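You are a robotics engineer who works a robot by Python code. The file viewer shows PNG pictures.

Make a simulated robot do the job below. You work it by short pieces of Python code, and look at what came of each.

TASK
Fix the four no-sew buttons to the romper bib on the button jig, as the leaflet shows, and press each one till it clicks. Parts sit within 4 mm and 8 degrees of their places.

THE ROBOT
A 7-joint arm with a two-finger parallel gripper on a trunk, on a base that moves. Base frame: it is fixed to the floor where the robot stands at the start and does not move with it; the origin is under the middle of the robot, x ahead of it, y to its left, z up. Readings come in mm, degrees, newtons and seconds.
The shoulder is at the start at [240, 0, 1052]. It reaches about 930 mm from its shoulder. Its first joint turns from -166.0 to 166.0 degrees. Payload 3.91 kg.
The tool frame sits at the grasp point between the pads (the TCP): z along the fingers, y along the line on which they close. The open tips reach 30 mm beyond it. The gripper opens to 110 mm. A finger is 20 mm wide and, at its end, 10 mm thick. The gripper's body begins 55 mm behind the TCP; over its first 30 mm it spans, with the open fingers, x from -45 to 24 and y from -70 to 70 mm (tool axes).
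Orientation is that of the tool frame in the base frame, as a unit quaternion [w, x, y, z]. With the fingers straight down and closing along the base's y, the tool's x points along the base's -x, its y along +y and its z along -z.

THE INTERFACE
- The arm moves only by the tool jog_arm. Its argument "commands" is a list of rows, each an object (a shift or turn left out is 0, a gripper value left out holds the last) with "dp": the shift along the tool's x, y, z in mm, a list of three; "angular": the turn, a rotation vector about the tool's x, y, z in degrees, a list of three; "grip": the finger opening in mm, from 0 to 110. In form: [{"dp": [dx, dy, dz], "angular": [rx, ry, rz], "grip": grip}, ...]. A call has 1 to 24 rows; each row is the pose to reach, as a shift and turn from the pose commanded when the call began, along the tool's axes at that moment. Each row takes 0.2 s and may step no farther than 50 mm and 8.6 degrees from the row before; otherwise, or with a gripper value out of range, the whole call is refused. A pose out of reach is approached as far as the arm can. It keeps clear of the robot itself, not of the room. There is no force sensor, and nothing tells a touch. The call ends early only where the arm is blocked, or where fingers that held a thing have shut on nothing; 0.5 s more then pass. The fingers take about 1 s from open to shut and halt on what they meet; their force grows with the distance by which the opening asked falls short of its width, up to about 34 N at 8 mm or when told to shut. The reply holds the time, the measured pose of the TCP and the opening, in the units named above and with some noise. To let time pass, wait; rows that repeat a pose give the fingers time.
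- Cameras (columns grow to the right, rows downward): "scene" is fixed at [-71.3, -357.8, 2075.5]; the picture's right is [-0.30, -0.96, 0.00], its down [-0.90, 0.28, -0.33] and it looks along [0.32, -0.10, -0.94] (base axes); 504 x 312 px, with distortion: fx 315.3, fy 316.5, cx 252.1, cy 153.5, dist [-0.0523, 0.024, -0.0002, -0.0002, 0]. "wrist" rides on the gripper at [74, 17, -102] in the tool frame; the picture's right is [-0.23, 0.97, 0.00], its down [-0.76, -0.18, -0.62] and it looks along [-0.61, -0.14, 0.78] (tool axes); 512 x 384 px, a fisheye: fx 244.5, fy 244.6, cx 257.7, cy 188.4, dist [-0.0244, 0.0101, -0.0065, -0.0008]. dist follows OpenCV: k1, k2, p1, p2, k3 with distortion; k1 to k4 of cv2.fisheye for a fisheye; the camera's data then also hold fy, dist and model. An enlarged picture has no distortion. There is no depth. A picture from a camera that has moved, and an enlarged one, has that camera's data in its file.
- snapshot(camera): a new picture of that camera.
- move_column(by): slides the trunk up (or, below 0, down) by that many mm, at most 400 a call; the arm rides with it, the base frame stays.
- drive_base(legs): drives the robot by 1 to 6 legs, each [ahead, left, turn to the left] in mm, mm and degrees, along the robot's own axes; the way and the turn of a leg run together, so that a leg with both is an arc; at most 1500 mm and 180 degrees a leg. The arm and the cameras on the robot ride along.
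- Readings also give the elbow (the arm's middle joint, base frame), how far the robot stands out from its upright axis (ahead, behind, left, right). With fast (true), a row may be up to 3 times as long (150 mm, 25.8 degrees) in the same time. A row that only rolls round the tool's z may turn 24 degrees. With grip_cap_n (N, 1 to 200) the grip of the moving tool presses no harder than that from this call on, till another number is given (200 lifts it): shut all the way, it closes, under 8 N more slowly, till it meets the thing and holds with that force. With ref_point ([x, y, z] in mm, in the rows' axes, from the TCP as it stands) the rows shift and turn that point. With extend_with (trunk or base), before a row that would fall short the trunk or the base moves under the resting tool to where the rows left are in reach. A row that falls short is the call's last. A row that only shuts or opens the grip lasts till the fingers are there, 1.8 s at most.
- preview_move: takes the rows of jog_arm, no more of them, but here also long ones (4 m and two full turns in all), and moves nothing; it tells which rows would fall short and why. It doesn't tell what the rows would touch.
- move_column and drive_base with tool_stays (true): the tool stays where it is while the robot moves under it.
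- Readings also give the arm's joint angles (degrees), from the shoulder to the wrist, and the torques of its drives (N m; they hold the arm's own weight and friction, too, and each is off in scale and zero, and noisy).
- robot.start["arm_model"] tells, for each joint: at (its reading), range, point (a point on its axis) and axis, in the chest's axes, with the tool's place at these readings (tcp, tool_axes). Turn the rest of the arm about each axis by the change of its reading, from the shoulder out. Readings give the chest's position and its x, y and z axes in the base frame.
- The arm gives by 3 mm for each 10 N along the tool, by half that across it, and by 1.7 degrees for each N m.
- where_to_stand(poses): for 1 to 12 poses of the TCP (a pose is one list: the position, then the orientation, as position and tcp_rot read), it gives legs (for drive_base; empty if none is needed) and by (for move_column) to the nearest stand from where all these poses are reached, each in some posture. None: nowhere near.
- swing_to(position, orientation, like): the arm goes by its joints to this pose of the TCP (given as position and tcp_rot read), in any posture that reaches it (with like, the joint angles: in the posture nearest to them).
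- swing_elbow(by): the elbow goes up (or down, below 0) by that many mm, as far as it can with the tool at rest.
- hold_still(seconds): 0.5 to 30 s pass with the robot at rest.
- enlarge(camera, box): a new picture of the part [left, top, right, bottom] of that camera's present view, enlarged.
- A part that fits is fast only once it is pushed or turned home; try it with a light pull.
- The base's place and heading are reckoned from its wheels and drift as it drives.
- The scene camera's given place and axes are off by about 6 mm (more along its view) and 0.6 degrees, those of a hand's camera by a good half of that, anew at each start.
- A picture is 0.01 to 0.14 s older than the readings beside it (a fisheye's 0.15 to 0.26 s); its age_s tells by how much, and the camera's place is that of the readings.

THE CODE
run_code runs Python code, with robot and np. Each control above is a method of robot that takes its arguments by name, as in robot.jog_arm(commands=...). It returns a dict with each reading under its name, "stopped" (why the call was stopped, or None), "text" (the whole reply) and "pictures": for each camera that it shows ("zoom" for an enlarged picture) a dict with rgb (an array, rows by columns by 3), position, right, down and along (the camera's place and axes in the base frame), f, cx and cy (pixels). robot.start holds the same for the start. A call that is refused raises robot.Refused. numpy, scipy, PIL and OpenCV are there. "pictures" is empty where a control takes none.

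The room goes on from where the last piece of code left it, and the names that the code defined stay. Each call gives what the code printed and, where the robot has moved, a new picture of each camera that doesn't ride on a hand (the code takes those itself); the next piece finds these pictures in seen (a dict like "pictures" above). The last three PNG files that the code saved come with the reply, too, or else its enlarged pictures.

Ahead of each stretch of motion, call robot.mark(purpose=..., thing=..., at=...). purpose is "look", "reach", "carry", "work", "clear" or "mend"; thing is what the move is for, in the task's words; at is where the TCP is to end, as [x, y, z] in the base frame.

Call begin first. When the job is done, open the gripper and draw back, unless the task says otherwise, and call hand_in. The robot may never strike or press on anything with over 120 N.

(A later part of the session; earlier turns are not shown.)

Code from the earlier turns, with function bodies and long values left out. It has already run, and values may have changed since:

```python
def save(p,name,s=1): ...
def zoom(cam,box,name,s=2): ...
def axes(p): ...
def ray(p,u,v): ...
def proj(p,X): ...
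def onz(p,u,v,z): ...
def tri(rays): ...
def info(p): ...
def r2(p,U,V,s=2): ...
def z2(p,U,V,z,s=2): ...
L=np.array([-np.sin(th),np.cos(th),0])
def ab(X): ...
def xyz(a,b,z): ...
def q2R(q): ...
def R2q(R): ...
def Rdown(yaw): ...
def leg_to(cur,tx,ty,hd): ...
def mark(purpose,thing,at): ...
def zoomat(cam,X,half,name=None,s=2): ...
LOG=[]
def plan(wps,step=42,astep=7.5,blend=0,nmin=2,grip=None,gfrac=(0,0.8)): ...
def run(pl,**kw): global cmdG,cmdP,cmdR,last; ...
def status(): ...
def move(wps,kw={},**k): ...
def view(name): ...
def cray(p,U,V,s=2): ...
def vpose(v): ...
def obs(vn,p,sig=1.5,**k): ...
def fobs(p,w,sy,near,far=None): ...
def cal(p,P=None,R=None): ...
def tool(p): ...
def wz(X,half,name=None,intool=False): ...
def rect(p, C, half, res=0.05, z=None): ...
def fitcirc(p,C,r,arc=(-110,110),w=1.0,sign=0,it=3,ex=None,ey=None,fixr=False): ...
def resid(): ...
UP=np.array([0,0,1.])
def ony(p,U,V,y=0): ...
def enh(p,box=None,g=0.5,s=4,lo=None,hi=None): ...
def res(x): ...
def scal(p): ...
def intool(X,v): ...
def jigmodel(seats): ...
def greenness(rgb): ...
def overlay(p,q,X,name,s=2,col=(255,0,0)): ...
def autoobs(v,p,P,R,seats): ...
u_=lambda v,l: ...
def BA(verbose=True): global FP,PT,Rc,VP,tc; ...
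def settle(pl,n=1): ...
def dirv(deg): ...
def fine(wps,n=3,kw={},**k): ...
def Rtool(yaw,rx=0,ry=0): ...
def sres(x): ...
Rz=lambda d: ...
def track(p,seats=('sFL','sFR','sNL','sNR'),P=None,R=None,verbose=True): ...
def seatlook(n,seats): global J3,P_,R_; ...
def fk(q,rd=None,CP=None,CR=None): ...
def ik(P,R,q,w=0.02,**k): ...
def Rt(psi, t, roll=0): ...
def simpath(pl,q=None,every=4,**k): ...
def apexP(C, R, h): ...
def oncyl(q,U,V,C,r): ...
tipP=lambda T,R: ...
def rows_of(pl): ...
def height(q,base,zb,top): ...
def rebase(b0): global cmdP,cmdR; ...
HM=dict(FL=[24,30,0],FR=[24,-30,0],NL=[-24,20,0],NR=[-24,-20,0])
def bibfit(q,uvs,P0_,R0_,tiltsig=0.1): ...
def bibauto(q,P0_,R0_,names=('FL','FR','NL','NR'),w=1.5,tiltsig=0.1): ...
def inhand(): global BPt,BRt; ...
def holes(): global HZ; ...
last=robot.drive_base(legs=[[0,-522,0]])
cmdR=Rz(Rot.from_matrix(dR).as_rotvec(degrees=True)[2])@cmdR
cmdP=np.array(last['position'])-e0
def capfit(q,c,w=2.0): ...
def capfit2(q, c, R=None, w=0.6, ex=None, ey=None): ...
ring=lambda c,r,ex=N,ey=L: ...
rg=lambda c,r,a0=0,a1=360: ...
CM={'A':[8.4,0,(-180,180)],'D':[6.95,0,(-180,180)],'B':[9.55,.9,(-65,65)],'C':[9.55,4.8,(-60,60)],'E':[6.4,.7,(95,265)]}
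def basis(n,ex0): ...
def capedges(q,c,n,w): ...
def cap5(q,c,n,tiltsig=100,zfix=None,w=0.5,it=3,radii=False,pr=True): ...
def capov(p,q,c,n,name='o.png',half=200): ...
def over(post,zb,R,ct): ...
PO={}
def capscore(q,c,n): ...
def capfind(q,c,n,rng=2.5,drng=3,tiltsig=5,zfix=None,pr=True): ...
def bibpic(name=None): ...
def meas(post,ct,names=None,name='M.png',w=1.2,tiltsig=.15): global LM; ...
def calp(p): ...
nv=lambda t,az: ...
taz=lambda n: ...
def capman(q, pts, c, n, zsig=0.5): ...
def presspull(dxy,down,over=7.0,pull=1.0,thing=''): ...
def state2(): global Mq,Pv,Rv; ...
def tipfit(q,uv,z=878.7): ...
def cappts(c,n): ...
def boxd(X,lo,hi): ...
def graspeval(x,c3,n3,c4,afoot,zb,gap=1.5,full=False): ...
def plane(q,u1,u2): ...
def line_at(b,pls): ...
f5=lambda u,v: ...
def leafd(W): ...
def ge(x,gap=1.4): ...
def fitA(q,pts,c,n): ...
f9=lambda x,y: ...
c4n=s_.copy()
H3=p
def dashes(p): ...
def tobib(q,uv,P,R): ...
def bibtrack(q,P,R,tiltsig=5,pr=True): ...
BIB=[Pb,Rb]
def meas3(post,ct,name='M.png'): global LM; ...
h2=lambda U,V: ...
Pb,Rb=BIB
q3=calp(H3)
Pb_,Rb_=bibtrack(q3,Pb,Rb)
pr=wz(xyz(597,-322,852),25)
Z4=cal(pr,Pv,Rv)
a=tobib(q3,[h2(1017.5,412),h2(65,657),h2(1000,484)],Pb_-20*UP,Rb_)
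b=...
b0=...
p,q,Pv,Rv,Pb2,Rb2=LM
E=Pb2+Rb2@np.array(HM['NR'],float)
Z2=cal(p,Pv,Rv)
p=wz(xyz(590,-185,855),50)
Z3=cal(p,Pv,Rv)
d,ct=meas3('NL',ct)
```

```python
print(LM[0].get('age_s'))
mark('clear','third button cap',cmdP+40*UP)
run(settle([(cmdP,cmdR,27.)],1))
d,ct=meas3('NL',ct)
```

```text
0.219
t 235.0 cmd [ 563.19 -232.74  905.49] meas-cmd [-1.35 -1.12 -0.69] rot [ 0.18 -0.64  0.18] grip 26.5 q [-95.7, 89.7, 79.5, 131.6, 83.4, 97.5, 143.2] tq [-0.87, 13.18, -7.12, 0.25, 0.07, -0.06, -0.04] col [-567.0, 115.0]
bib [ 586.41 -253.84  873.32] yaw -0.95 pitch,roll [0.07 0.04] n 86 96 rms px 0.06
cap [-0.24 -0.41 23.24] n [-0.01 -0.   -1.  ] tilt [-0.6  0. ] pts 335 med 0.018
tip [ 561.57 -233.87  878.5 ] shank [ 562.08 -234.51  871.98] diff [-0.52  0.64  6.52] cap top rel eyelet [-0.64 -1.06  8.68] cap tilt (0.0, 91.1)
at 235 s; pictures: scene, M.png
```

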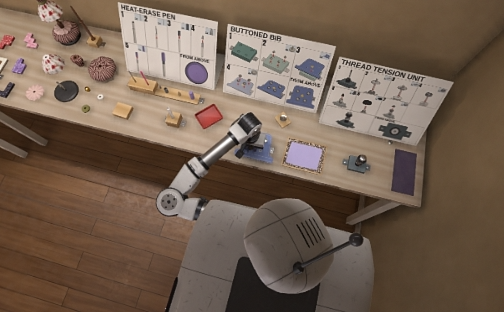

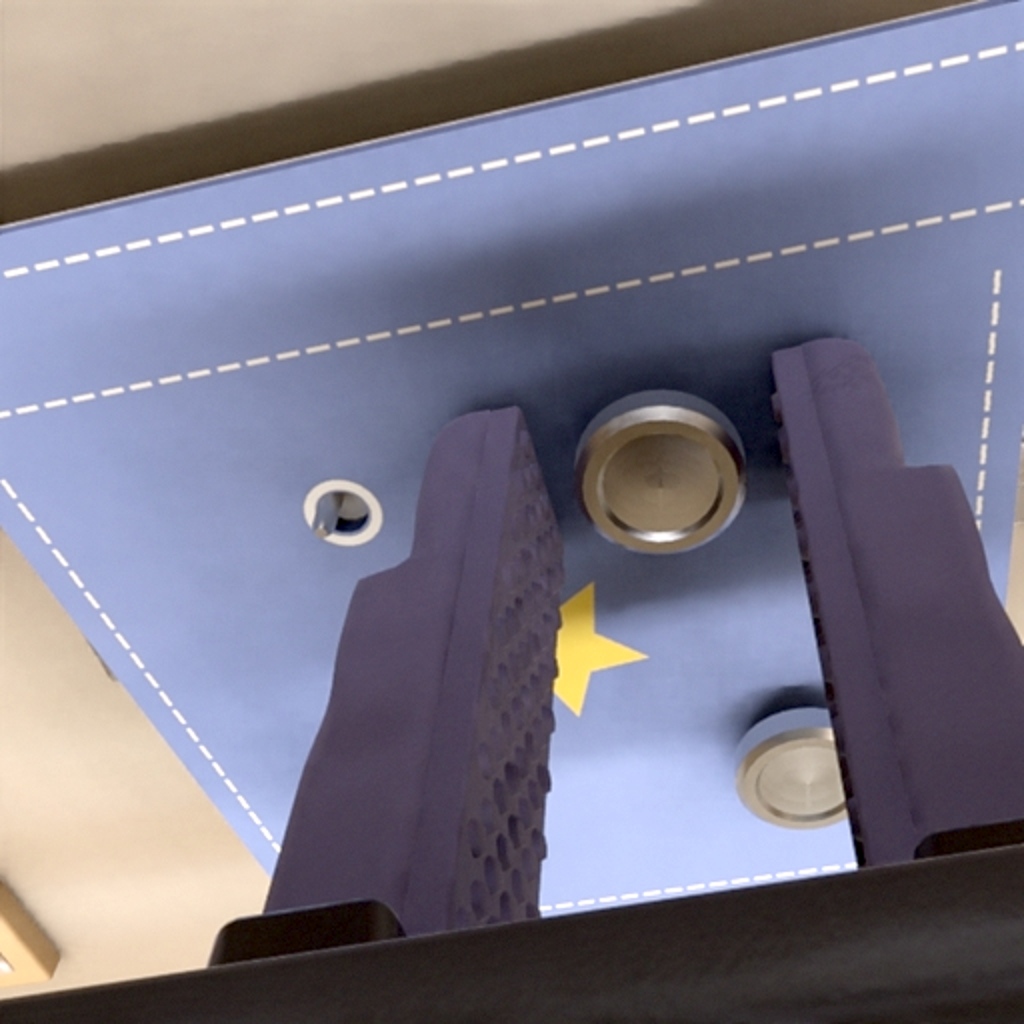

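```python
p,q,Pv,Rv,Pb2,Rb2=LM; BIB=[Pb2,Rb2]
E=Pb2+Rb2@np.array(HM['FL'],float); p3=wz(E+6*UP,36); c,n=capfind(cal(p3,Pv,Rv),E+8.5*UP,UP,tiltsig=1); print('FL',Rb2.T@(c-E))
E=Pb2+Rb2@np.array(HM['NR'],float); print(Rb2.T@(z2(q,321,533,E[2]+5.2)-E))
R4=Rt(0,46,0); Pg4=apexP(c4n,R4,1.0); print(ab(Pg4))
cor=np.array([[xx,s*(12.5+yy),zz] for s in (1,-1) for xx in (-9.8,9.8) for yy,zz in [(0,30),(6,30)]]); print(leafd(Pg4+cor@R4.T))
Ph=Pg4+xyz(-8,0,16)
pl0=plan([(cmdP+45*UP,cmdR),(xyz(585,-330,985),Rt(0,8,0)),(xyz(700,-680,1010),Rt(0,40,0)),(xyz(718,-785,975),R4),(Ph,R4)],blend=22,grip=26,gfrac=(.5,1))
pl0=[(a,b,None) for a,b,_ in pl0]
qq=simpath(pl0)
for P_,R_,_ in pl0[8:]: print(ab(P_+R_@tc).round(0),end=' ')
```

```text
cap [ 406.64 -510.31  881.48] n [-0.01  0.    1.  ] tilt [0.4 0. ] pts 262 med 0.029
FL [ 1.5  -1.05  8.1 ]
[-0.94 -1.4   5.2 ]
[ 722.64 -798.6   878.82]
1.4586104565158746
0 [-95.  91.  78. 131.  82.  99. 143.] 0.0 elbow [ 259.  -47. 1063.]
4 [-81.  99.  68. 135.  76.  94. 123.] 0.0 elbow [ 341.  -65. 1118.]
8 [-55. 108.  73. 134.  89.  87.  97.] 0.0 elbow [ 478. -153. 1171.]
12 [-25. 114.  85. 120. 105.  87.  82.] 0.0 elbow [ 563. -304. 1202.]
16 [ -1. 108. 100. 104. 120.  87.  73.] 0.0 elbow [ 596. -439. 1157.]
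18 [  1. 105. 104. 103. 123.  86.  70.] 0.0 elbow [ 601. -452. 1134.]
[ 534. -492. 1059.] [ 543. -532. 1055.] [ 553. -572. 1050.] [ 564. -612. 1046.] [ 574. -651. 1040.] [ 582. -691. 1027.] [ 588. -730. 1010.] [ 593. -764.  987.] [ 593. -778.  952.] [ 592. -783.  922.] [ 591. -785.  911.]
at 235 s; pictures: 698_zoom.png
```

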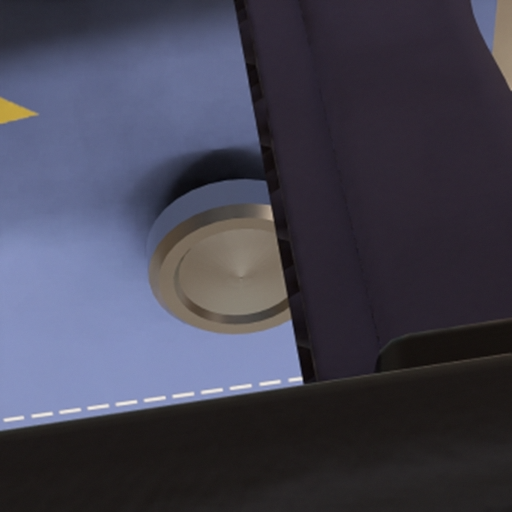

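```python
run(pl0[:2])
mark('mend','fourth button cap',Pg4)
run(settle(pl0[2:],3))
p=wz(c4n-5*UP,55); enh(p,s=2,g=.7).save('C4.png'); C4=p; Pv,Rv=vpose(dict(rd=last,pic=p)); q=cal(p)
overlay(p,q,np.vstack([ring(c4n,4.8),ring(c4n-5.22*UP,9.59),ring(c4n-8.9*UP,9.59)]),'o.png')
```

```text
t 236.0 cmd [ 564.71 -239.51  942.51] meas-cmd [-3.   -2.04 -0.01] rot [ 0.18 -0.64  0.18] grip 26.5 q [-94.5, 92.5, 74.2, 130.9, 77.8, 99.6, 141.6] tq [-1.08, 11.83, -7.01, -1.21, 0.13, -0.13, 0.06] col [-567.0, 115.0]
t 240.0 cmd [ 714.64 -798.6   894.82] meas-cmd [-1.82 -0.79  2.38] rot [ 0.28 -0.22 -0.34] grip 26.5 q [0.2, 101.3, 101.1, 103.4, 126.3, 89.2, 71.8] tq [-1.37, 17.1, -8.3, -0.09, 0.71, 0.02, 0.09] col [-567.0, 115.0]
at 240 s; pictures: scene, C4.png, o.png
```

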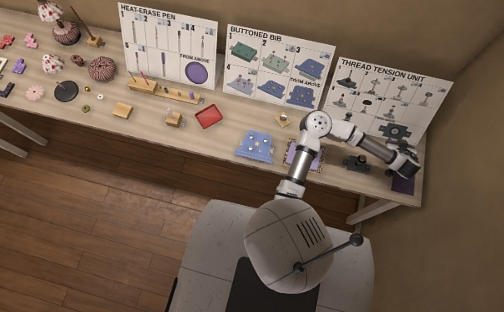

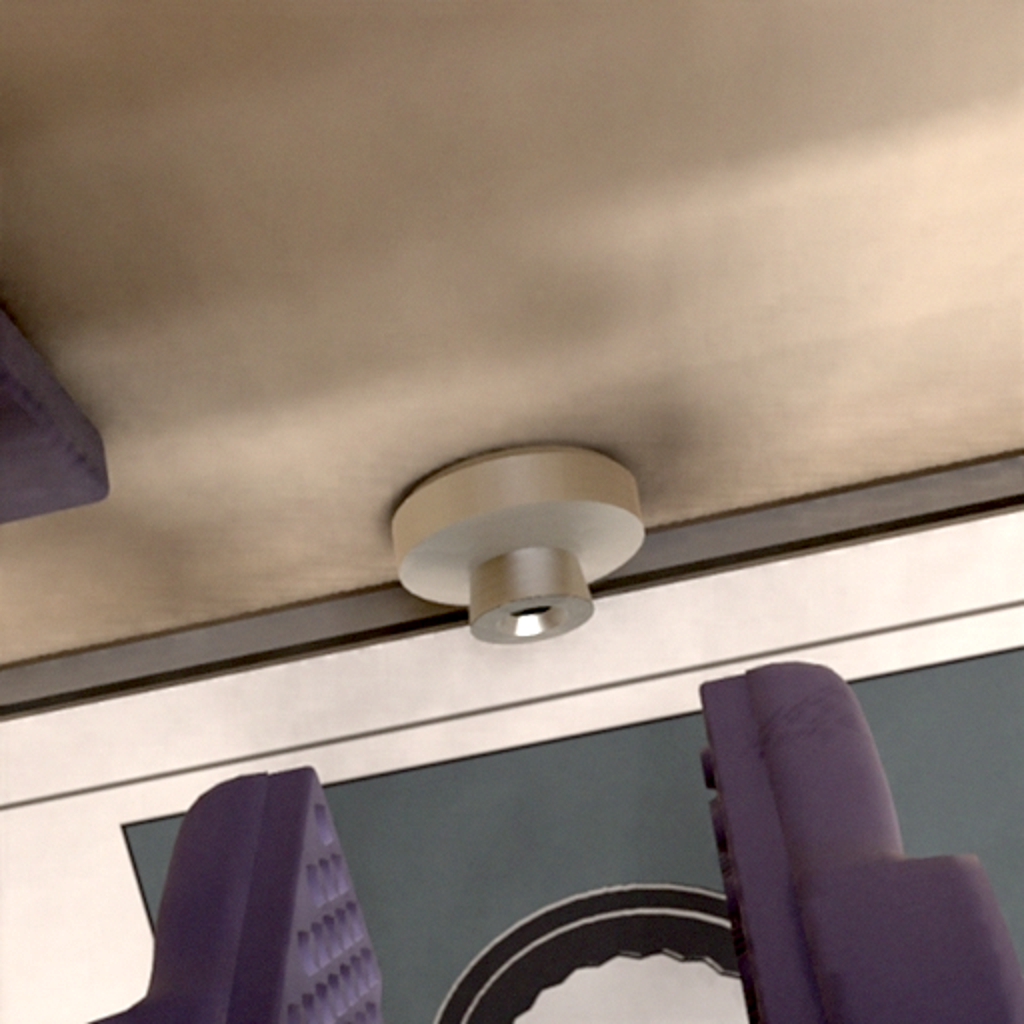

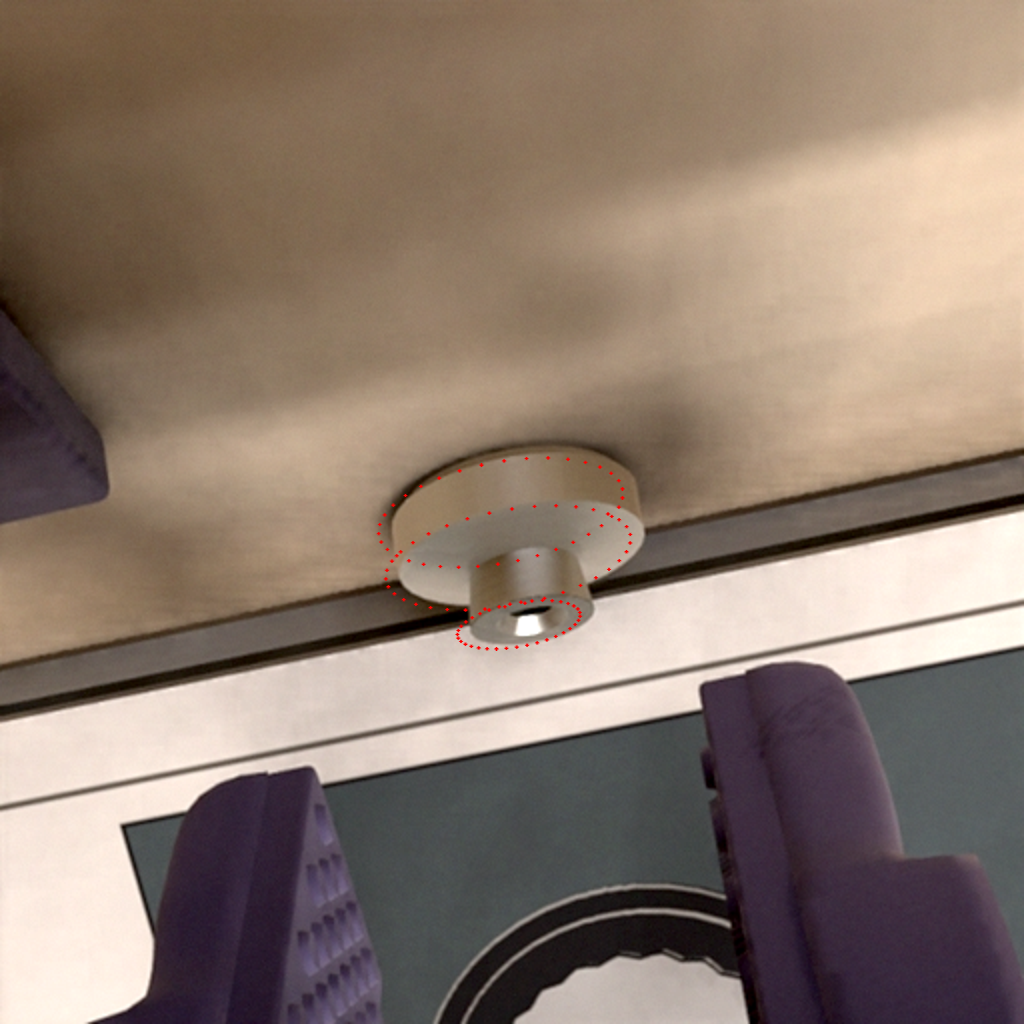

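```python
def cap4fit(q,c,n=-UP):
    global CM
    keep=CM; CM={'C':[9.59,4.78,(-140,140)],'B':[9.59,1.1,(-85,85)],'S':[4.81,10.,(-180,180)]}
    try: r=capfind(q,c,n,rng=2,drng=1.5,tiltsig=.2)
    finally: CM=keep
    return r
c4f,_=cap4fit(q,c4n-10*UP+L); print(ab(c4f))
apex=np.array([9.7,0,30.]); A=Pv+Rv@apex; print(ab(A))
d=c4f+xyz(-.3,0,1.3)-A; print(ab(d))
assert abs(ab(c4f)[0]-737.5)<2.5
fine([(cmdP+d,cmdR)],step=10,n=3)
p=wz(c4n-5*UP,55); enh(p,s=2,g=.7).save('C4.png'); C4=p; Pv,Rv=vpose(dict(rd=last,pic=p)); q=cal(p)
c4f,_=cap4fit(q,c4f); print(ab(c4f),ab(Pv+Rv@apex-c4f))
```

```text
cap [  216.42 -1064.15   848.59] n [ 0. -0. -1.] tilt [-0. -0.] pts 174 med 0.02
[ 737.07 -797.48  848.59]
[ 727.71 -800.02  869.11]
[  9.06   2.54 -19.22]
t 241.7 cmd [ 723.7  -796.06  875.6 ] meas-cmd [-0.93  0.72  2.1 ] rot [ 0.3  -0.08 -0.38] grip 26.5 q [-0.1, 99.9, 102.9, 102.5, 128.0, 87.4, 71.6] tq [-1.52, 17.56, -8.45, -0.08, 0.82, 0.17, -0.04] col [-567.0, 115.0]
cap [  217.28 -1064.18   848.4 ] n [ 0.  0. -1.] tilt [-0.  0.] pts 160 med 0.039
[ 737.82 -797.07  848.4 ] [-0.25  1.23  1.4 ]
at 242 s; pictures: scene, C4.png
```

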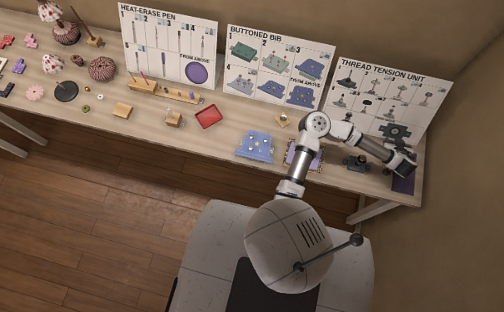

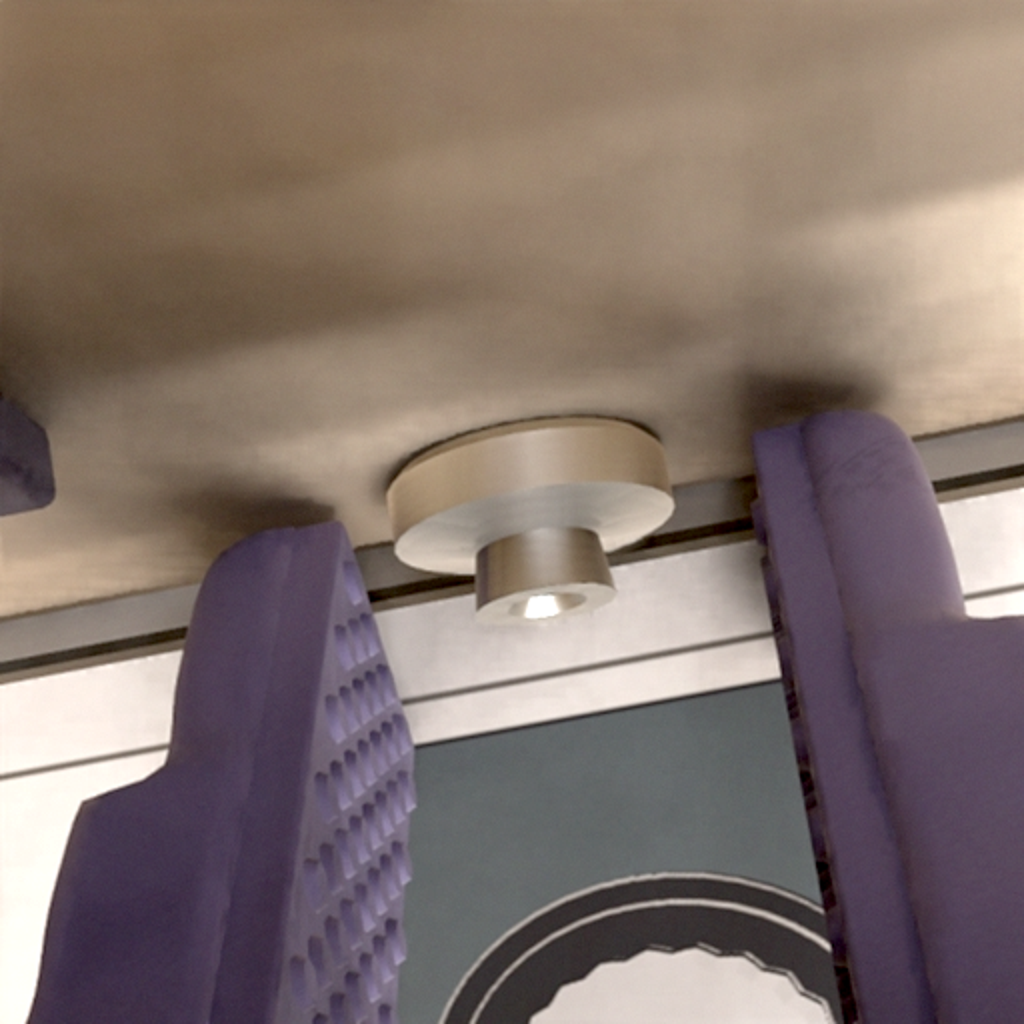

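```python
P1=cmdP+xyz(0,-.8,-.6); R=cmdR.copy()
run(settle([(P1,R,None),(P1,R,17.)],2))
p=wz(c4n-5*UP,55); enh(p,s=2,g=.7).save('C4.png'); C4=p; Pv,Rv=vpose(dict(rd=last,pic=p)); q=cal(p)
c4f,_=cap4fit(q,c4f); print(ab(c4f),ab(Pv+Rv@apex-c4f)); CT4=Rv.T@(c4f-Pv); NT4=-Rv.T@UP; print(CT4,NT4)
# earlier flips, for reference
for P_,R_,rd in LOG:
    t=np.degrees(np.arccos(-R_[2,2]))
    if t>60: print(ab(P_+30*R_[:,2]).round(0),round(t),round(R_[2,0],2),rd['grip_width'],rd['joint angles'],rd['robot x, y, heading'])
```

```text
t 243.0 cmd [ 723.7  -796.86  875.  ] meas-cmd [-0.49 -0.56  3.2 ] rot [ 0.24 -0.7  -0.13] grip 18.4 q [0.2, 99.9, 103.3, 102.5, 128.5, 87.5, 71.3] tq [-1.06, 16.84, -7.47, -0.37, 0.59, 0.05, -0.07] col [-567.0, 115.0]
cap [  218.44 -1066.01   848.97] n [ 0.  0. -1.] tilt [-0.  0.] pts 87 med 0.119
[ 739.76 -798.02  848.97] [-2.2   0.75  1.34]
[ 9.16 -0.74 32.52] [0.73 0.   0.69]
code172:7: RuntimeWarning: invalid value encountered in arccos
  t=np.degrees(np.arccos(-R_[2,2]))
[ 563. -790.  871.] 72 0.95 18.5 [24.4, 108.2, 120.3, 123.6, 134.8, 113.7, -142.8] [-190.3, -340.0, -31.8]
[ 563. -787.  861.] 72 0.95 28.2 [24.7, 107.0, 121.4, 123.5, 135.7, 113.9, -143.7] [-190.3, -340.0, -31.8]
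[ 559. -735.  869.] 72 -0.95 18.5 [24.9, 118.2, 128.4, 134.4, 130.2, 107.6, 25.6] [-190.3, -340.0, -31.8]
[ 559. -735.  861.] 72 -0.95 27.6 [25.7, 116.9, 129.5, 133.7, 130.8, 108.1, 24.9] [-190.3, -340.0, -31.8]
at 243 s; pictures: scene, C4.png
```

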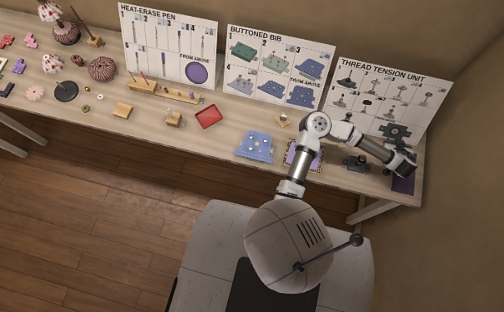

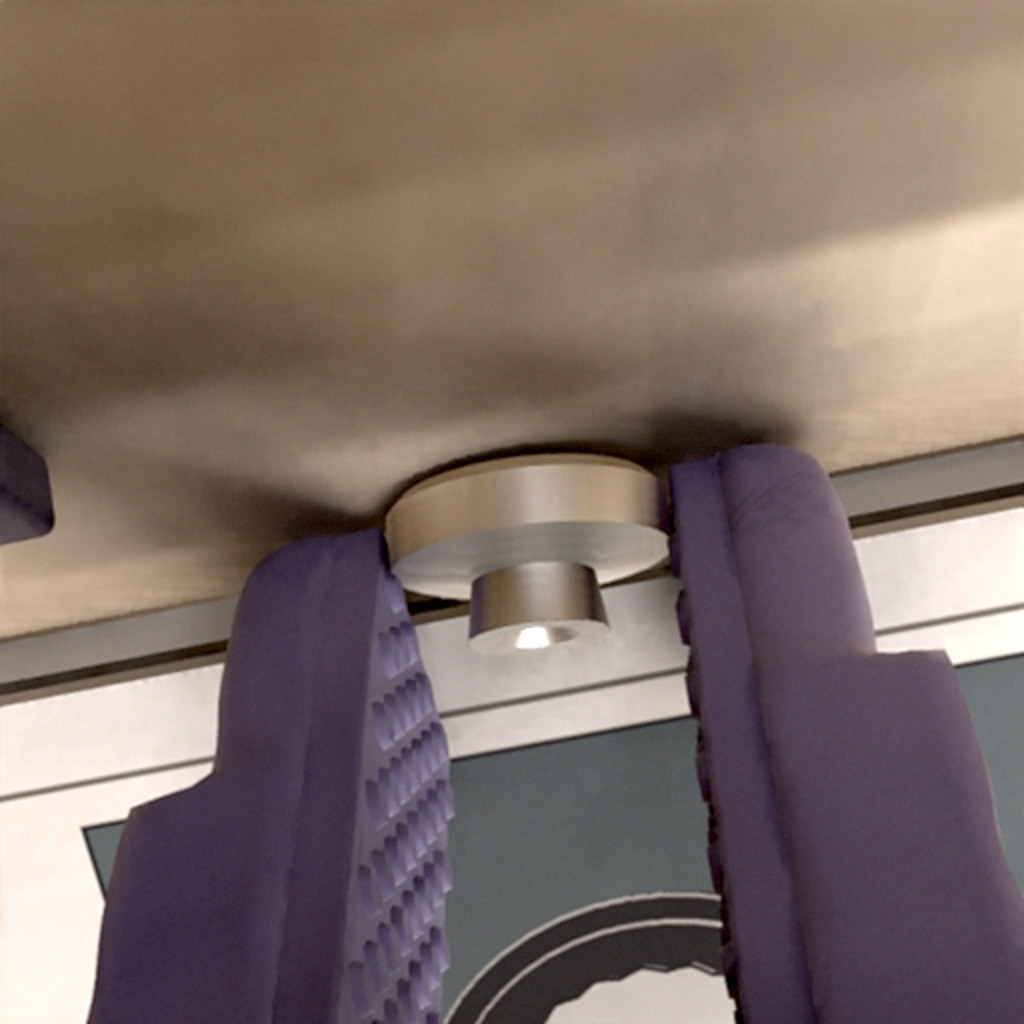

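```python
Rp=Rt(-13,77,-180); Cp=xyz(556,-772,0); Pp=apexP(Cp,Rp,7.0)
wps=[(cmdP+xyz(-10,0,22),cmdR)]
for T,args in [((700,-797,912),(-1,48,-20)),((668,-795,925),(-3,52,-55)),((635,-790,928),(-6,58,-95)),((600,-784,920),(-9,66,-135)),((568,-776,895),(-12,74,-170))]:
    R_=Rt(*args); wps.append((tipP(xyz(*T),R_),R_))
wps.append((Pp,Rp))
plf=plan(wps,step=30,astep=8.2,blend=10); print(len(plf)); qf=simpath(plf)
HP=np.array([[x,y,z] for x in (-45,-10,24) for y in (-60,0,60) for z in (-55,-85,-120)]+[[74+dx,13+dy,-100+dz] for dx in (-22,22) for dy in (-22,22) for dz in (-25,12)]+[[50*np.cos(t),50*np.sin(t),z] for t in np.arange(0,6.3,.5) for z in (-140,-200,-260)])
def clr(pl):
    out=[]
    for P_,R_,_ in pl:
        W=np.array([ab(w) for w in P_+HP@R_.T])
        out.append([boxd(W,np.array([496,-950,815]),np.array([950,500,853])).min(),boxd(W,np.array([588,-685,850]),np.array([622,-651,941])).min(),boxd(W,np.array([574,-706,850]),np.array([636,-632,870])).min(),W[:,1].min()+985])
    return np.array(out)
print(clr(plf).min(0),clr([(apexP(Cp,Rp,0),Rp,0)]))
print(robot.preview_move(commands=rows_of(plf[::2][:23]+[plf[-1]]))['text'][:400])
```

```text
25
0 [ -0. 100. 103. 103. 127.  88.  72.] 0.0 elbow [ 608. -447. 1109.]
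4 [ -1. 100.  94. 111. 128.  99.  46.] 0.0 elbow [ 608. -444. 1112.]
8 [ -0.  94.  90. 117. 136. 107.  15.] 0.0 elbow [ 611. -447. 1077.]
12 [  0.  89.  89. 123. 145. 114. -17.] 0.0 elbow [ 612. -451. 1046.]
16 [  2.  95.  97. 129. 146. 114. -59.] 0.0 elbow [ 609. -463. 1081.]
20 [   9.  105.  110.  133.  146.  114. -106.] 0.0 elbow [ 594. -500. 1131.]
24 [  23.  112.  128.  133.  143.  114. -149.] 0.0 elbow [ 555. -572. 1165.]
[ 12.47  37.73  53.29 106.93] [[ 14.94  92.55  84.12 171.46]]
every row is in reach
at 243 s; pictures: scene
```

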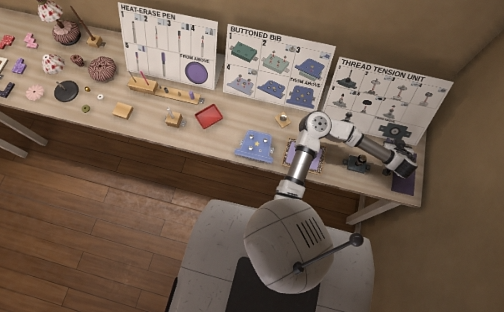

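```python
Rp=Rt(-14,75,-180); Cp=xyz(556,-772,0); Pp=apexP(Cp,Rp,6.0); wps[-1]=(Pp,Rp)
R_=Rt(-13,72,-170); wps[-2]=(tipP(xyz(568,-776,895),R_),R_)
plf=plan(wps,step=36,astep=8.5,blend=10); print(len(plf),clr(plf).min(0))
mark('mend','fourth button cap',apexP(Cp,Rp,1.0))
ok=run(plf)
p=wz([8,0,28],60,intool=True); enh(p,s=2,g=.7).save('C4.png'); C4=p; Pv,Rv=vpose(dict(rd=last,pic=p)); print(ab(Pv+Rv@np.array([-9.7,0,30])))
```

```text
24 [ 11.4   38.07  53.82 106.87]
t 248.1 cmd [ 530.32 -765.6   873.13] meas-cmd [-0.64 -0.11  2.27] rot [-0.27  0.55  0.08] grip 18.4 q [19.2, 108.9, 124.4, 134.3, 146.2, 114.5, -144.0] tq [-1.18, 13.64, -5.31, 0.15, 0.61, 0.68, -0.06] col [-567.0, 115.0]
[ 554.7  -772.34  858.08]
at 248 s; pictures: scene, C4.png
```

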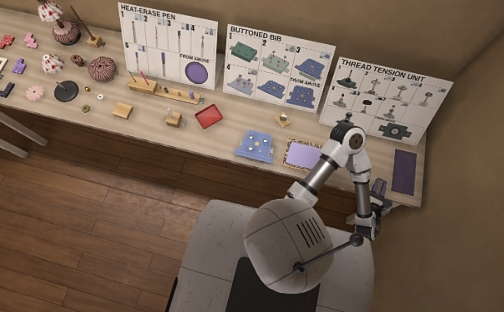

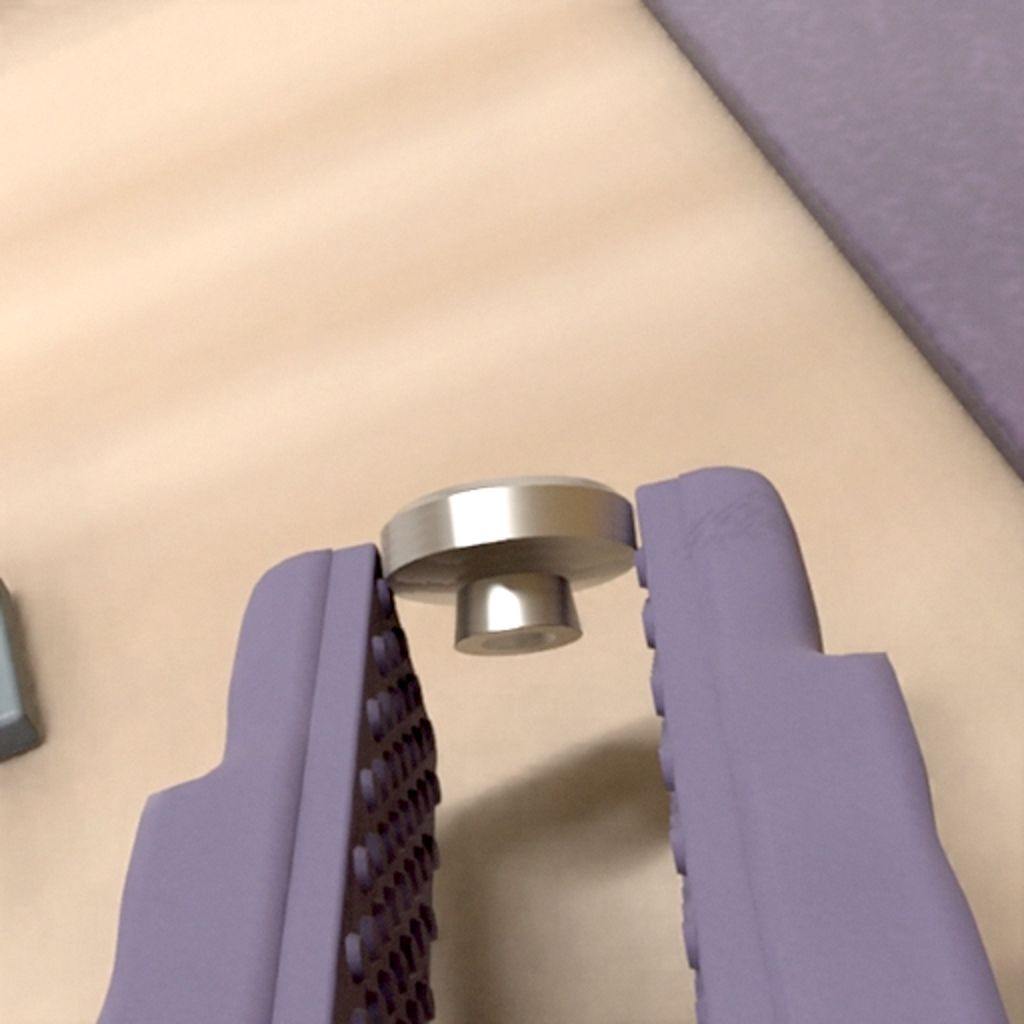

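```python
P1=cmdP-7.6*UP; R=cmdR.copy()
run(settle(settle(plan([(P1,R)],step=8),1)+[(P1,R,30.)],3))
p=wz([0,0,30],70,intool=True); enh(p,s=2,g=.7).save('C4.png'); C4=p; Pv,Rv=vpose(dict(rd=last,pic=p))
```

```text
t 250.2 cmd [ 530.32 -765.6   865.53] meas-cmd [-2.14 -0.91  0.87] rot [ 0.23  0.4  -0.04] grip 30.5 q [19.7, 107.8, 125.0, 133.5, 146.5, 114.9, -144.3] tq [-1.0, 14.9, -5.09, 0.69, 0.65, 0.77, -0.07] col [-567.0, 115.0]
at 250 s; pictures: scene, C4.png
```

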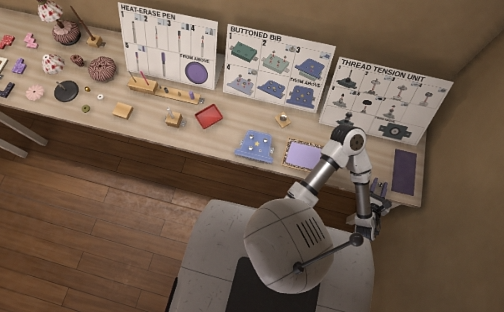

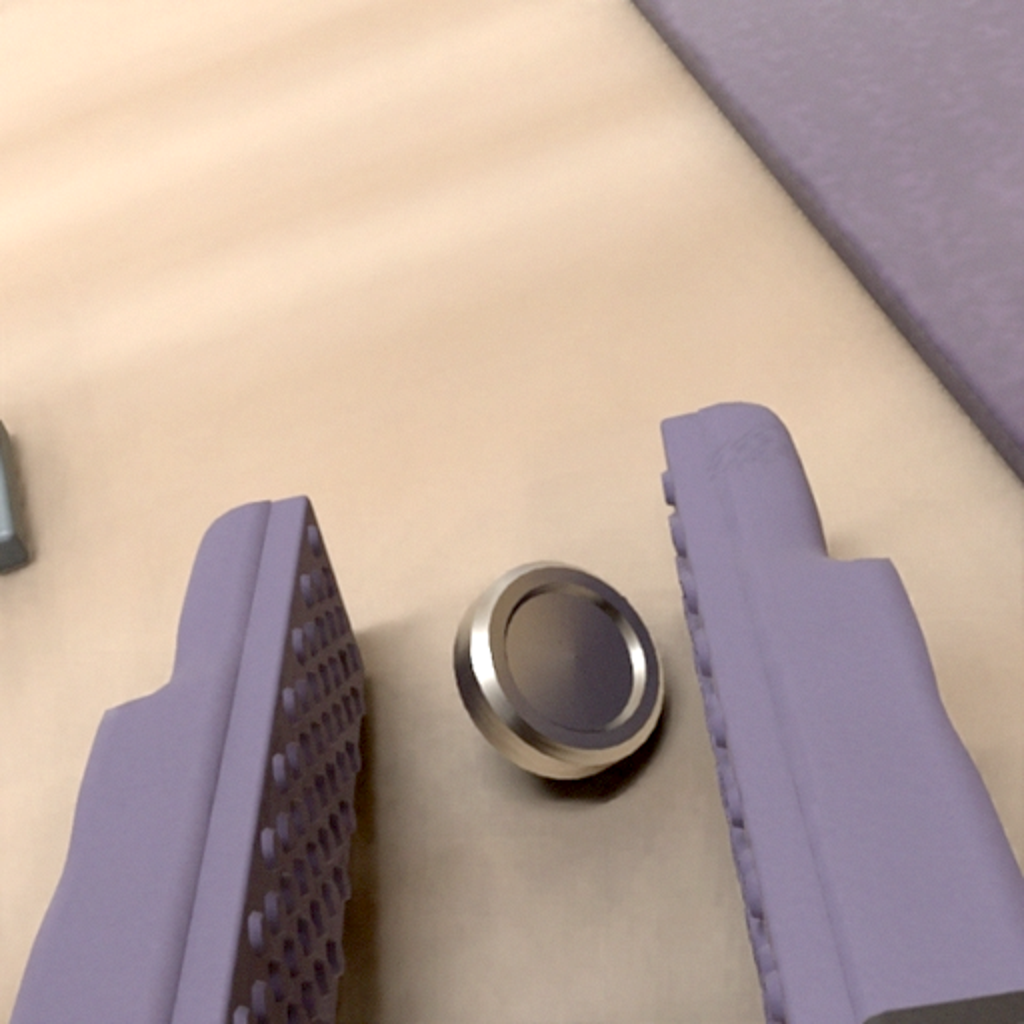

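```python
q=cal(C4)
pts=[(555,566),(515,578),(492,615),(492,665),(515,712),(560,743),(605,748),(645,725),(660,685),(650,635),(615,590)]
c,n=fitA(q,pts,z2(q,575,657,859),nv(35,-60)); print(ab(c),taz(n))
c4t,n4t=cap5(q,c,n,w=.3); print(ab(c4t),taz(n4t)); capov(C4,q,c4t,n4t)
sp=robot.snapshot(camera='scene')['pictures']['scene']; u,v=proj(scal(sp),c4t)[0]; zoom('scene',[int(u-14),int(v-10),int(u+14),int(v+10)],'S.png')
```

```text
[ 542.6  -774.93  858.5 ] (41.8, -130.3)
cap [  61.87 -943.97  858.56] n [-0.64 -0.21  0.74] tilt [-0.2  0.2] pts 266 med 0.03
[ 542.6  -774.92  858.56] (42.1, -130.2)
at 250 s; pictures: o.png, S.png
```

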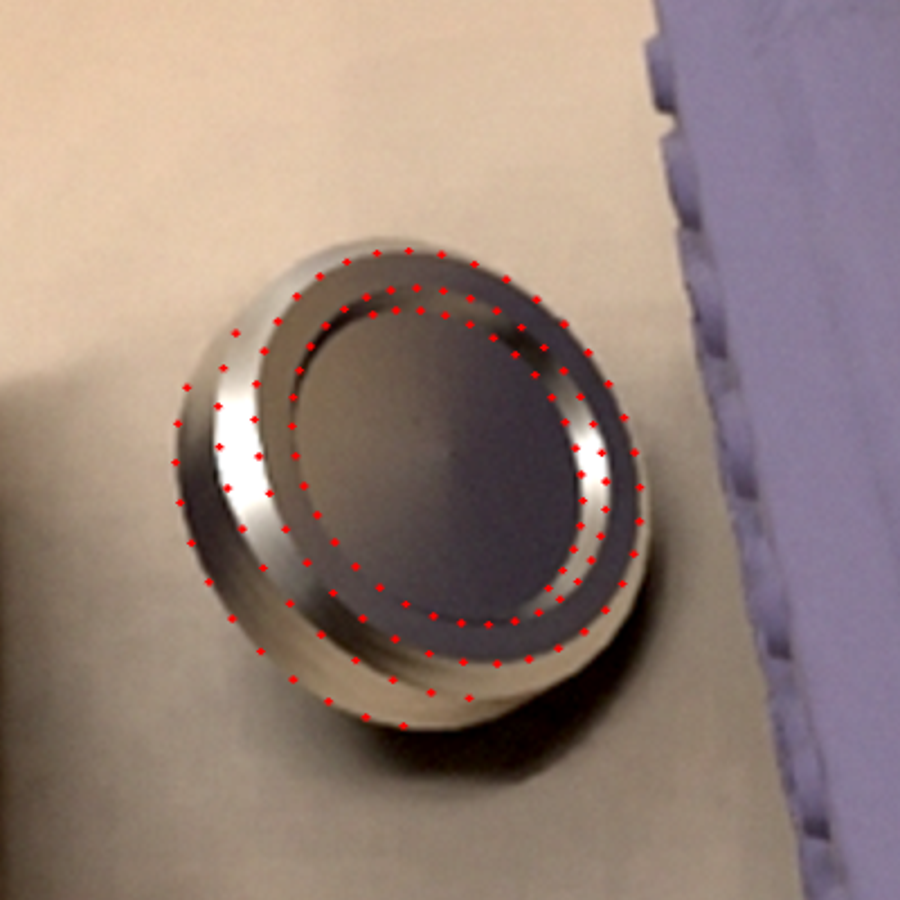

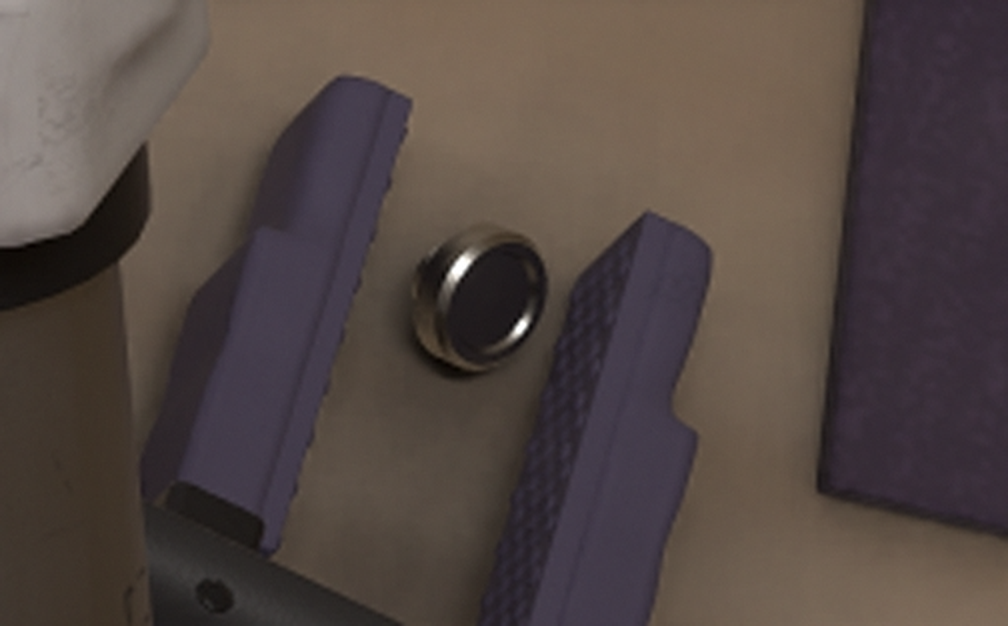

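```python
u4=dirv(-130); R=Rdown(140)
Ph=c4t+28*u4; Ph[2]=898
R1=Rt(-24,50,-180); R2=Rt(-34,22,-180)
pl=plan([(cmdP+22*UP,cmdR),(tipP(xyz(543,-779,886),R1),R1),(tipP(xyz(530,-790,880),R2),R2),(Ph,R)],step=22,astep=7.8,blend=5)
simpath(pl); print(clr(pl).min(0))
run(settle(pl,3))
p=wz(c4t,55); enh(p,s=2,g=.7).save('C4.png'); C4=p; Pv,Rv=vpose(dict(rd=last,pic=p)); q=cal(p)
c,n=capfind(q,c4t,n4t,rng=2.5,tiltsig=1); print(ab(c),taz(n),Rv.T@(c-Pv)); capov(C4,q,c,n)
```

```text
0 [  19.  109.  125.  134.  146.  114. -144.] 0.0 elbow [ 569. -554. 1150.]
4 [   5.  115.  107.  139.  132.   92. -129.] 0.0 elbow [ 579. -472. 1195.]
8 [ -5. 112.  94. 129. 104.  75. -97.] 0.0 elbow [ 590. -416. 1183.]
12 [ -1. 104.  92. 110.  79.  83. -70.] 0.0 elbow [ 602. -441. 1139.]
13 [ -1. 104.  92. 109.  78.  84. -68.] 0.0 elbow [ 603. -445. 1136.]
[ 14.01  63.93  83.42 100.11]
t 253.7 cmd [ 524.6  -796.37  898.  ] meas-cmd [-2.07 -0.94  1.8 ] rot [0.17 0.44 0.11] grip 30.5 q [-0.5, 100.7, 89.7, 109.1, 80.3, 86.8, -69.0] tq [-1.18, 15.65, -8.57, -0.35, 0.17, -0.22, -0.12] col [-567.0, 115.0]
cap [  59.94 -941.71  858.58] n [-0.63 -0.21  0.75] tilt [-0.   0.4] pts 139 med 0.033
[ 539.78 -773.98  858.58] (41.8, -130.6) [ -1.27 -28.98  41.8 ]
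at 254 s; pictures: scene, C4.png, o.png
```

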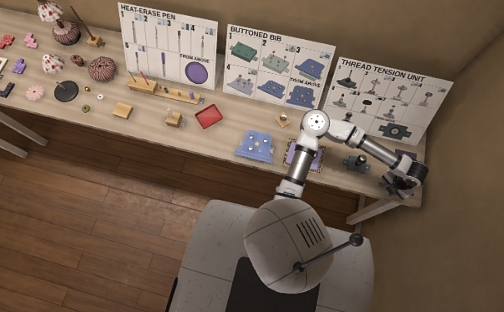

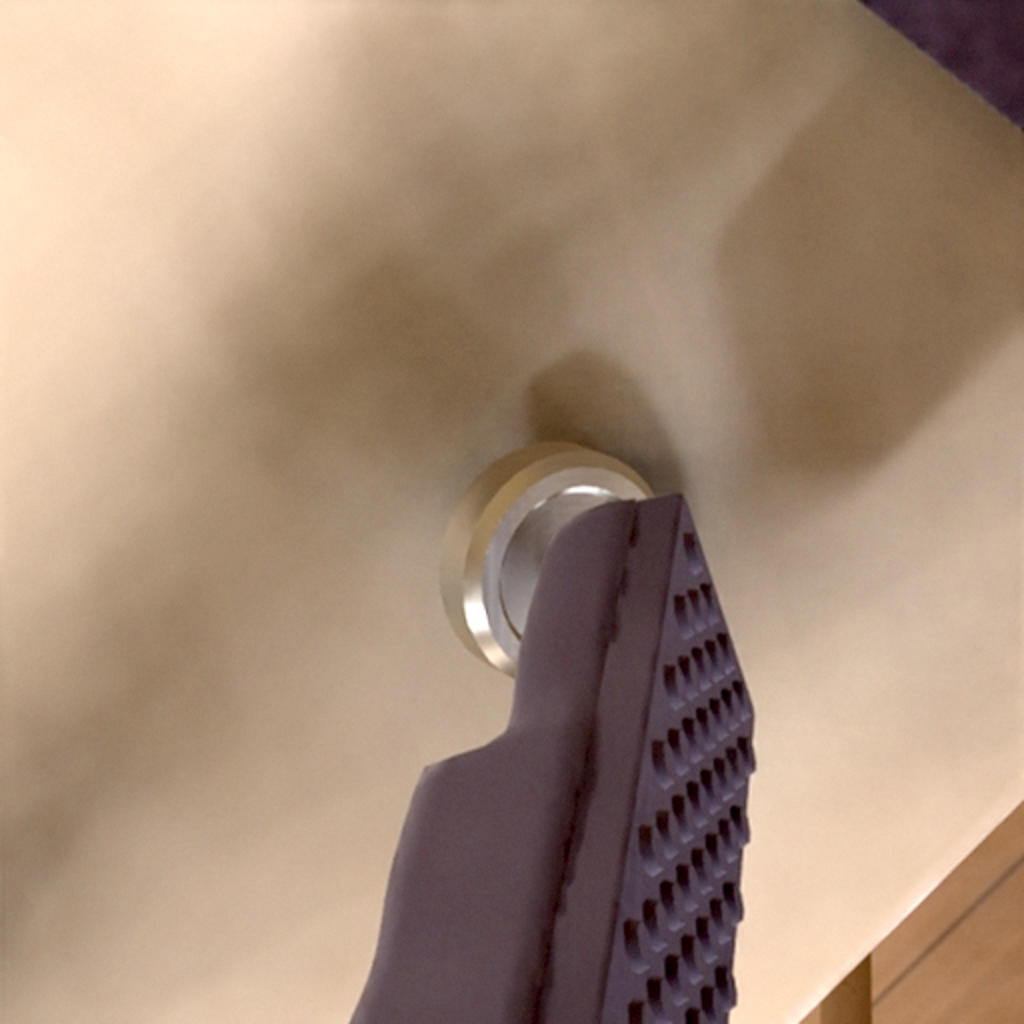

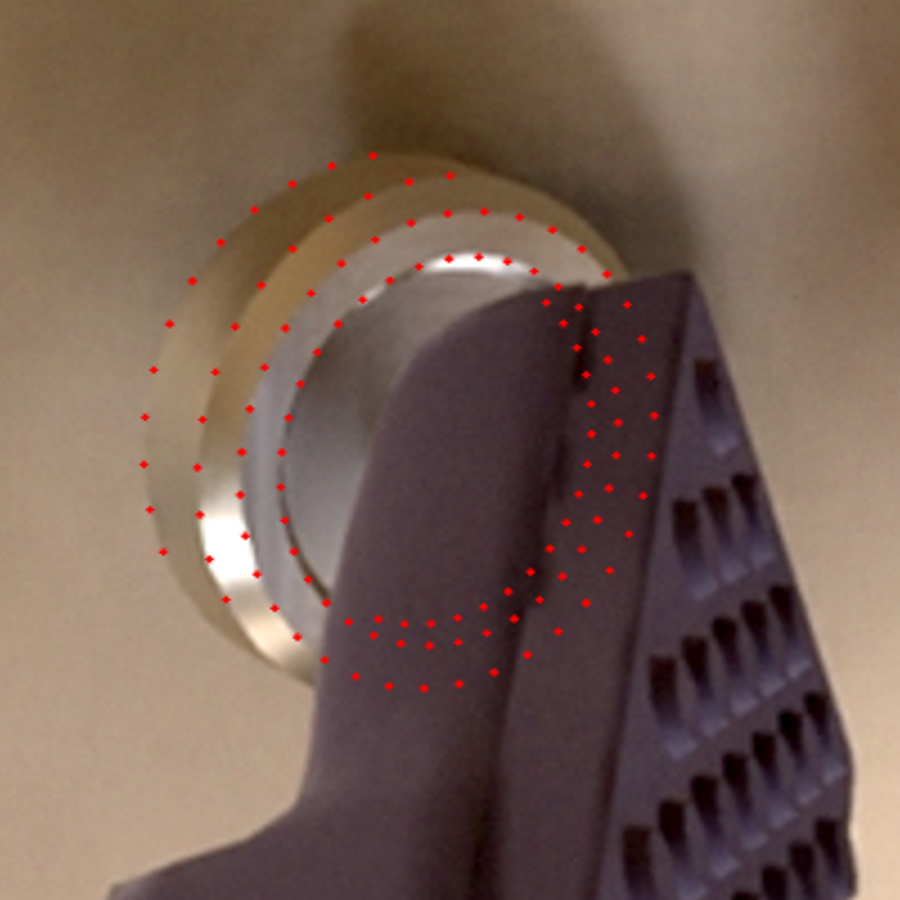

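```python
Pa=cmdP+cmdR@np.array([-1.0,-2.5,0]); Pa[2]=890.4
Pe=Pa-32.8*u4
fine([(Pa,cmdR),(Pe,cmdR)],step=7,n=3)
p=wz([0,0,33],55,intool=True); enh(p,s=2,g=.7).save('C4.png'); C4=p
```

```text
t 256.0 cmd [ 546.53 -768.68  890.4 ] meas-cmd [-2.1  -0.13  2.7 ] rot [0.24 0.53 0.11] grip 30.5 q [-5.5, 100.2, 90.2, 111.1, 81.2, 86.1, -65.9] tq [-1.32, 15.02, -8.45, -0.55, 0.07, -0.15, -0.11] col [-567.0, 115.0]
at 256 s; pictures: scene, C4.png
```

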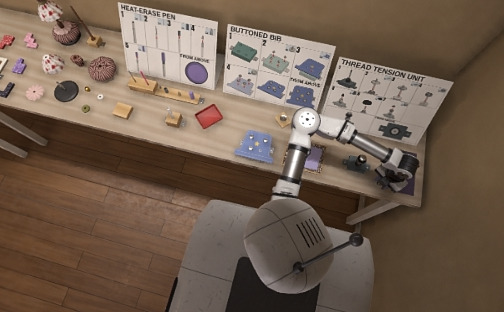

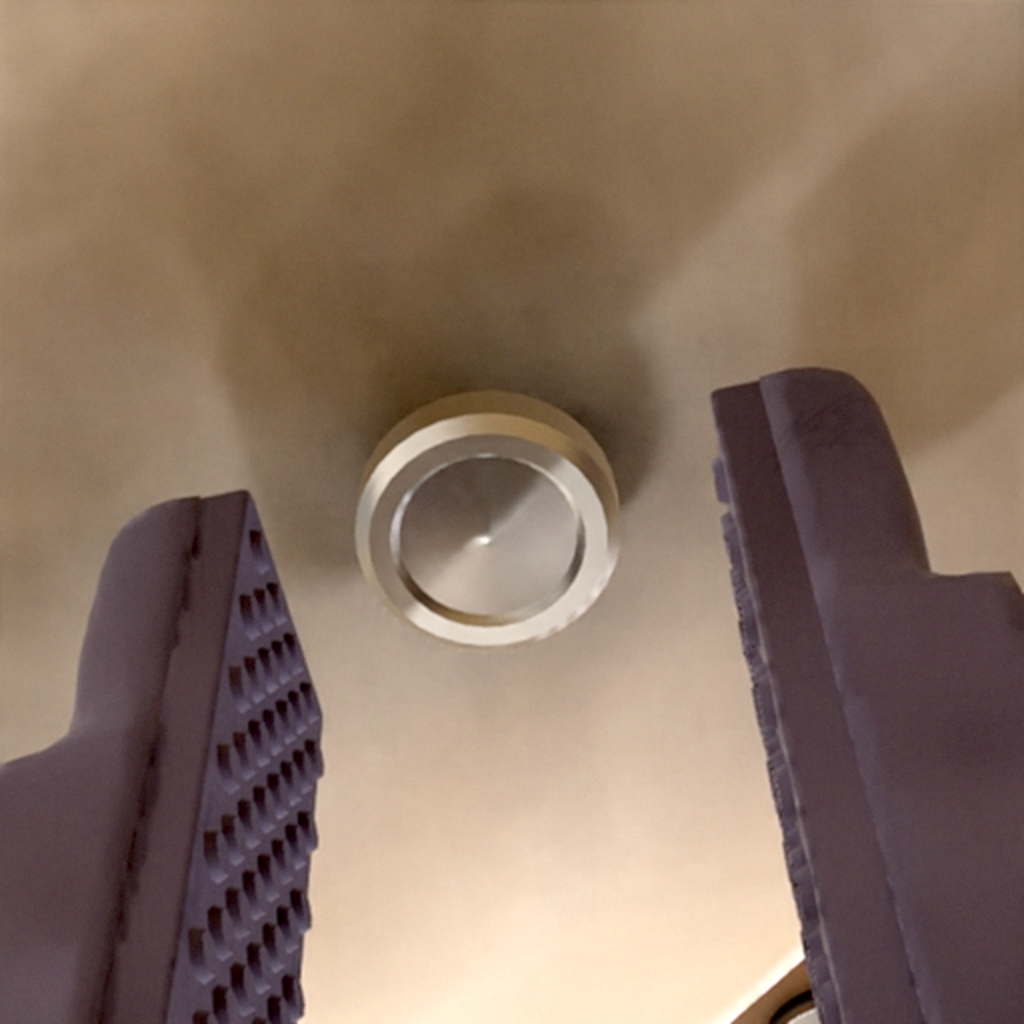

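```python
q=tool(C4); c,n=capfind(q,z2(q,487,540,34),[0,0,-1],rng=1.5)
assert abs(c[0])<3 and abs(c[1])<3 and 31<c[2]<37
P1=cmdP+cmdR@np.array([c[0],c[1],c[2]-24.3])
mark('reach','fourth button cap',P1)
run(settle(settle(plan([(P1,cmdR)],step=10),1)+[(P1,cmdR,16.0)],2))
p=wz([0,0,25],45,intool=True); enh(p,s=2,g=.7).save('G4.png'); CT4,NT4=capfind(tool(p),[0,0,24.5],[0,0,-1])
```

```text
cap [-0.17 -1.33 33.63] n [ 0.01 -0.   -1.  ] tilt [0.5 0.3] pts 314 med 0.018
t 258.0 cmd [ 547.25 -767.55  881.07] meas-cmd [-0.51 -1.03  1.73] rot [0.24 0.53 0.11] grip 18.5 q [-5.7, 99.6, 91.1, 111.3, 82.1, 85.4, -65.9] tq [-0.71, 15.02, -8.19, -0.38, -0.02, -0.12, -0.07] col [-567.0, 115.0]
cap [-0.15 -0.17 23.69] n [ 0.  0. -1.] tilt [ 0.2 -0. ] pts 349 med 0.019
at 258 s; pictures: scene, G4.png
```

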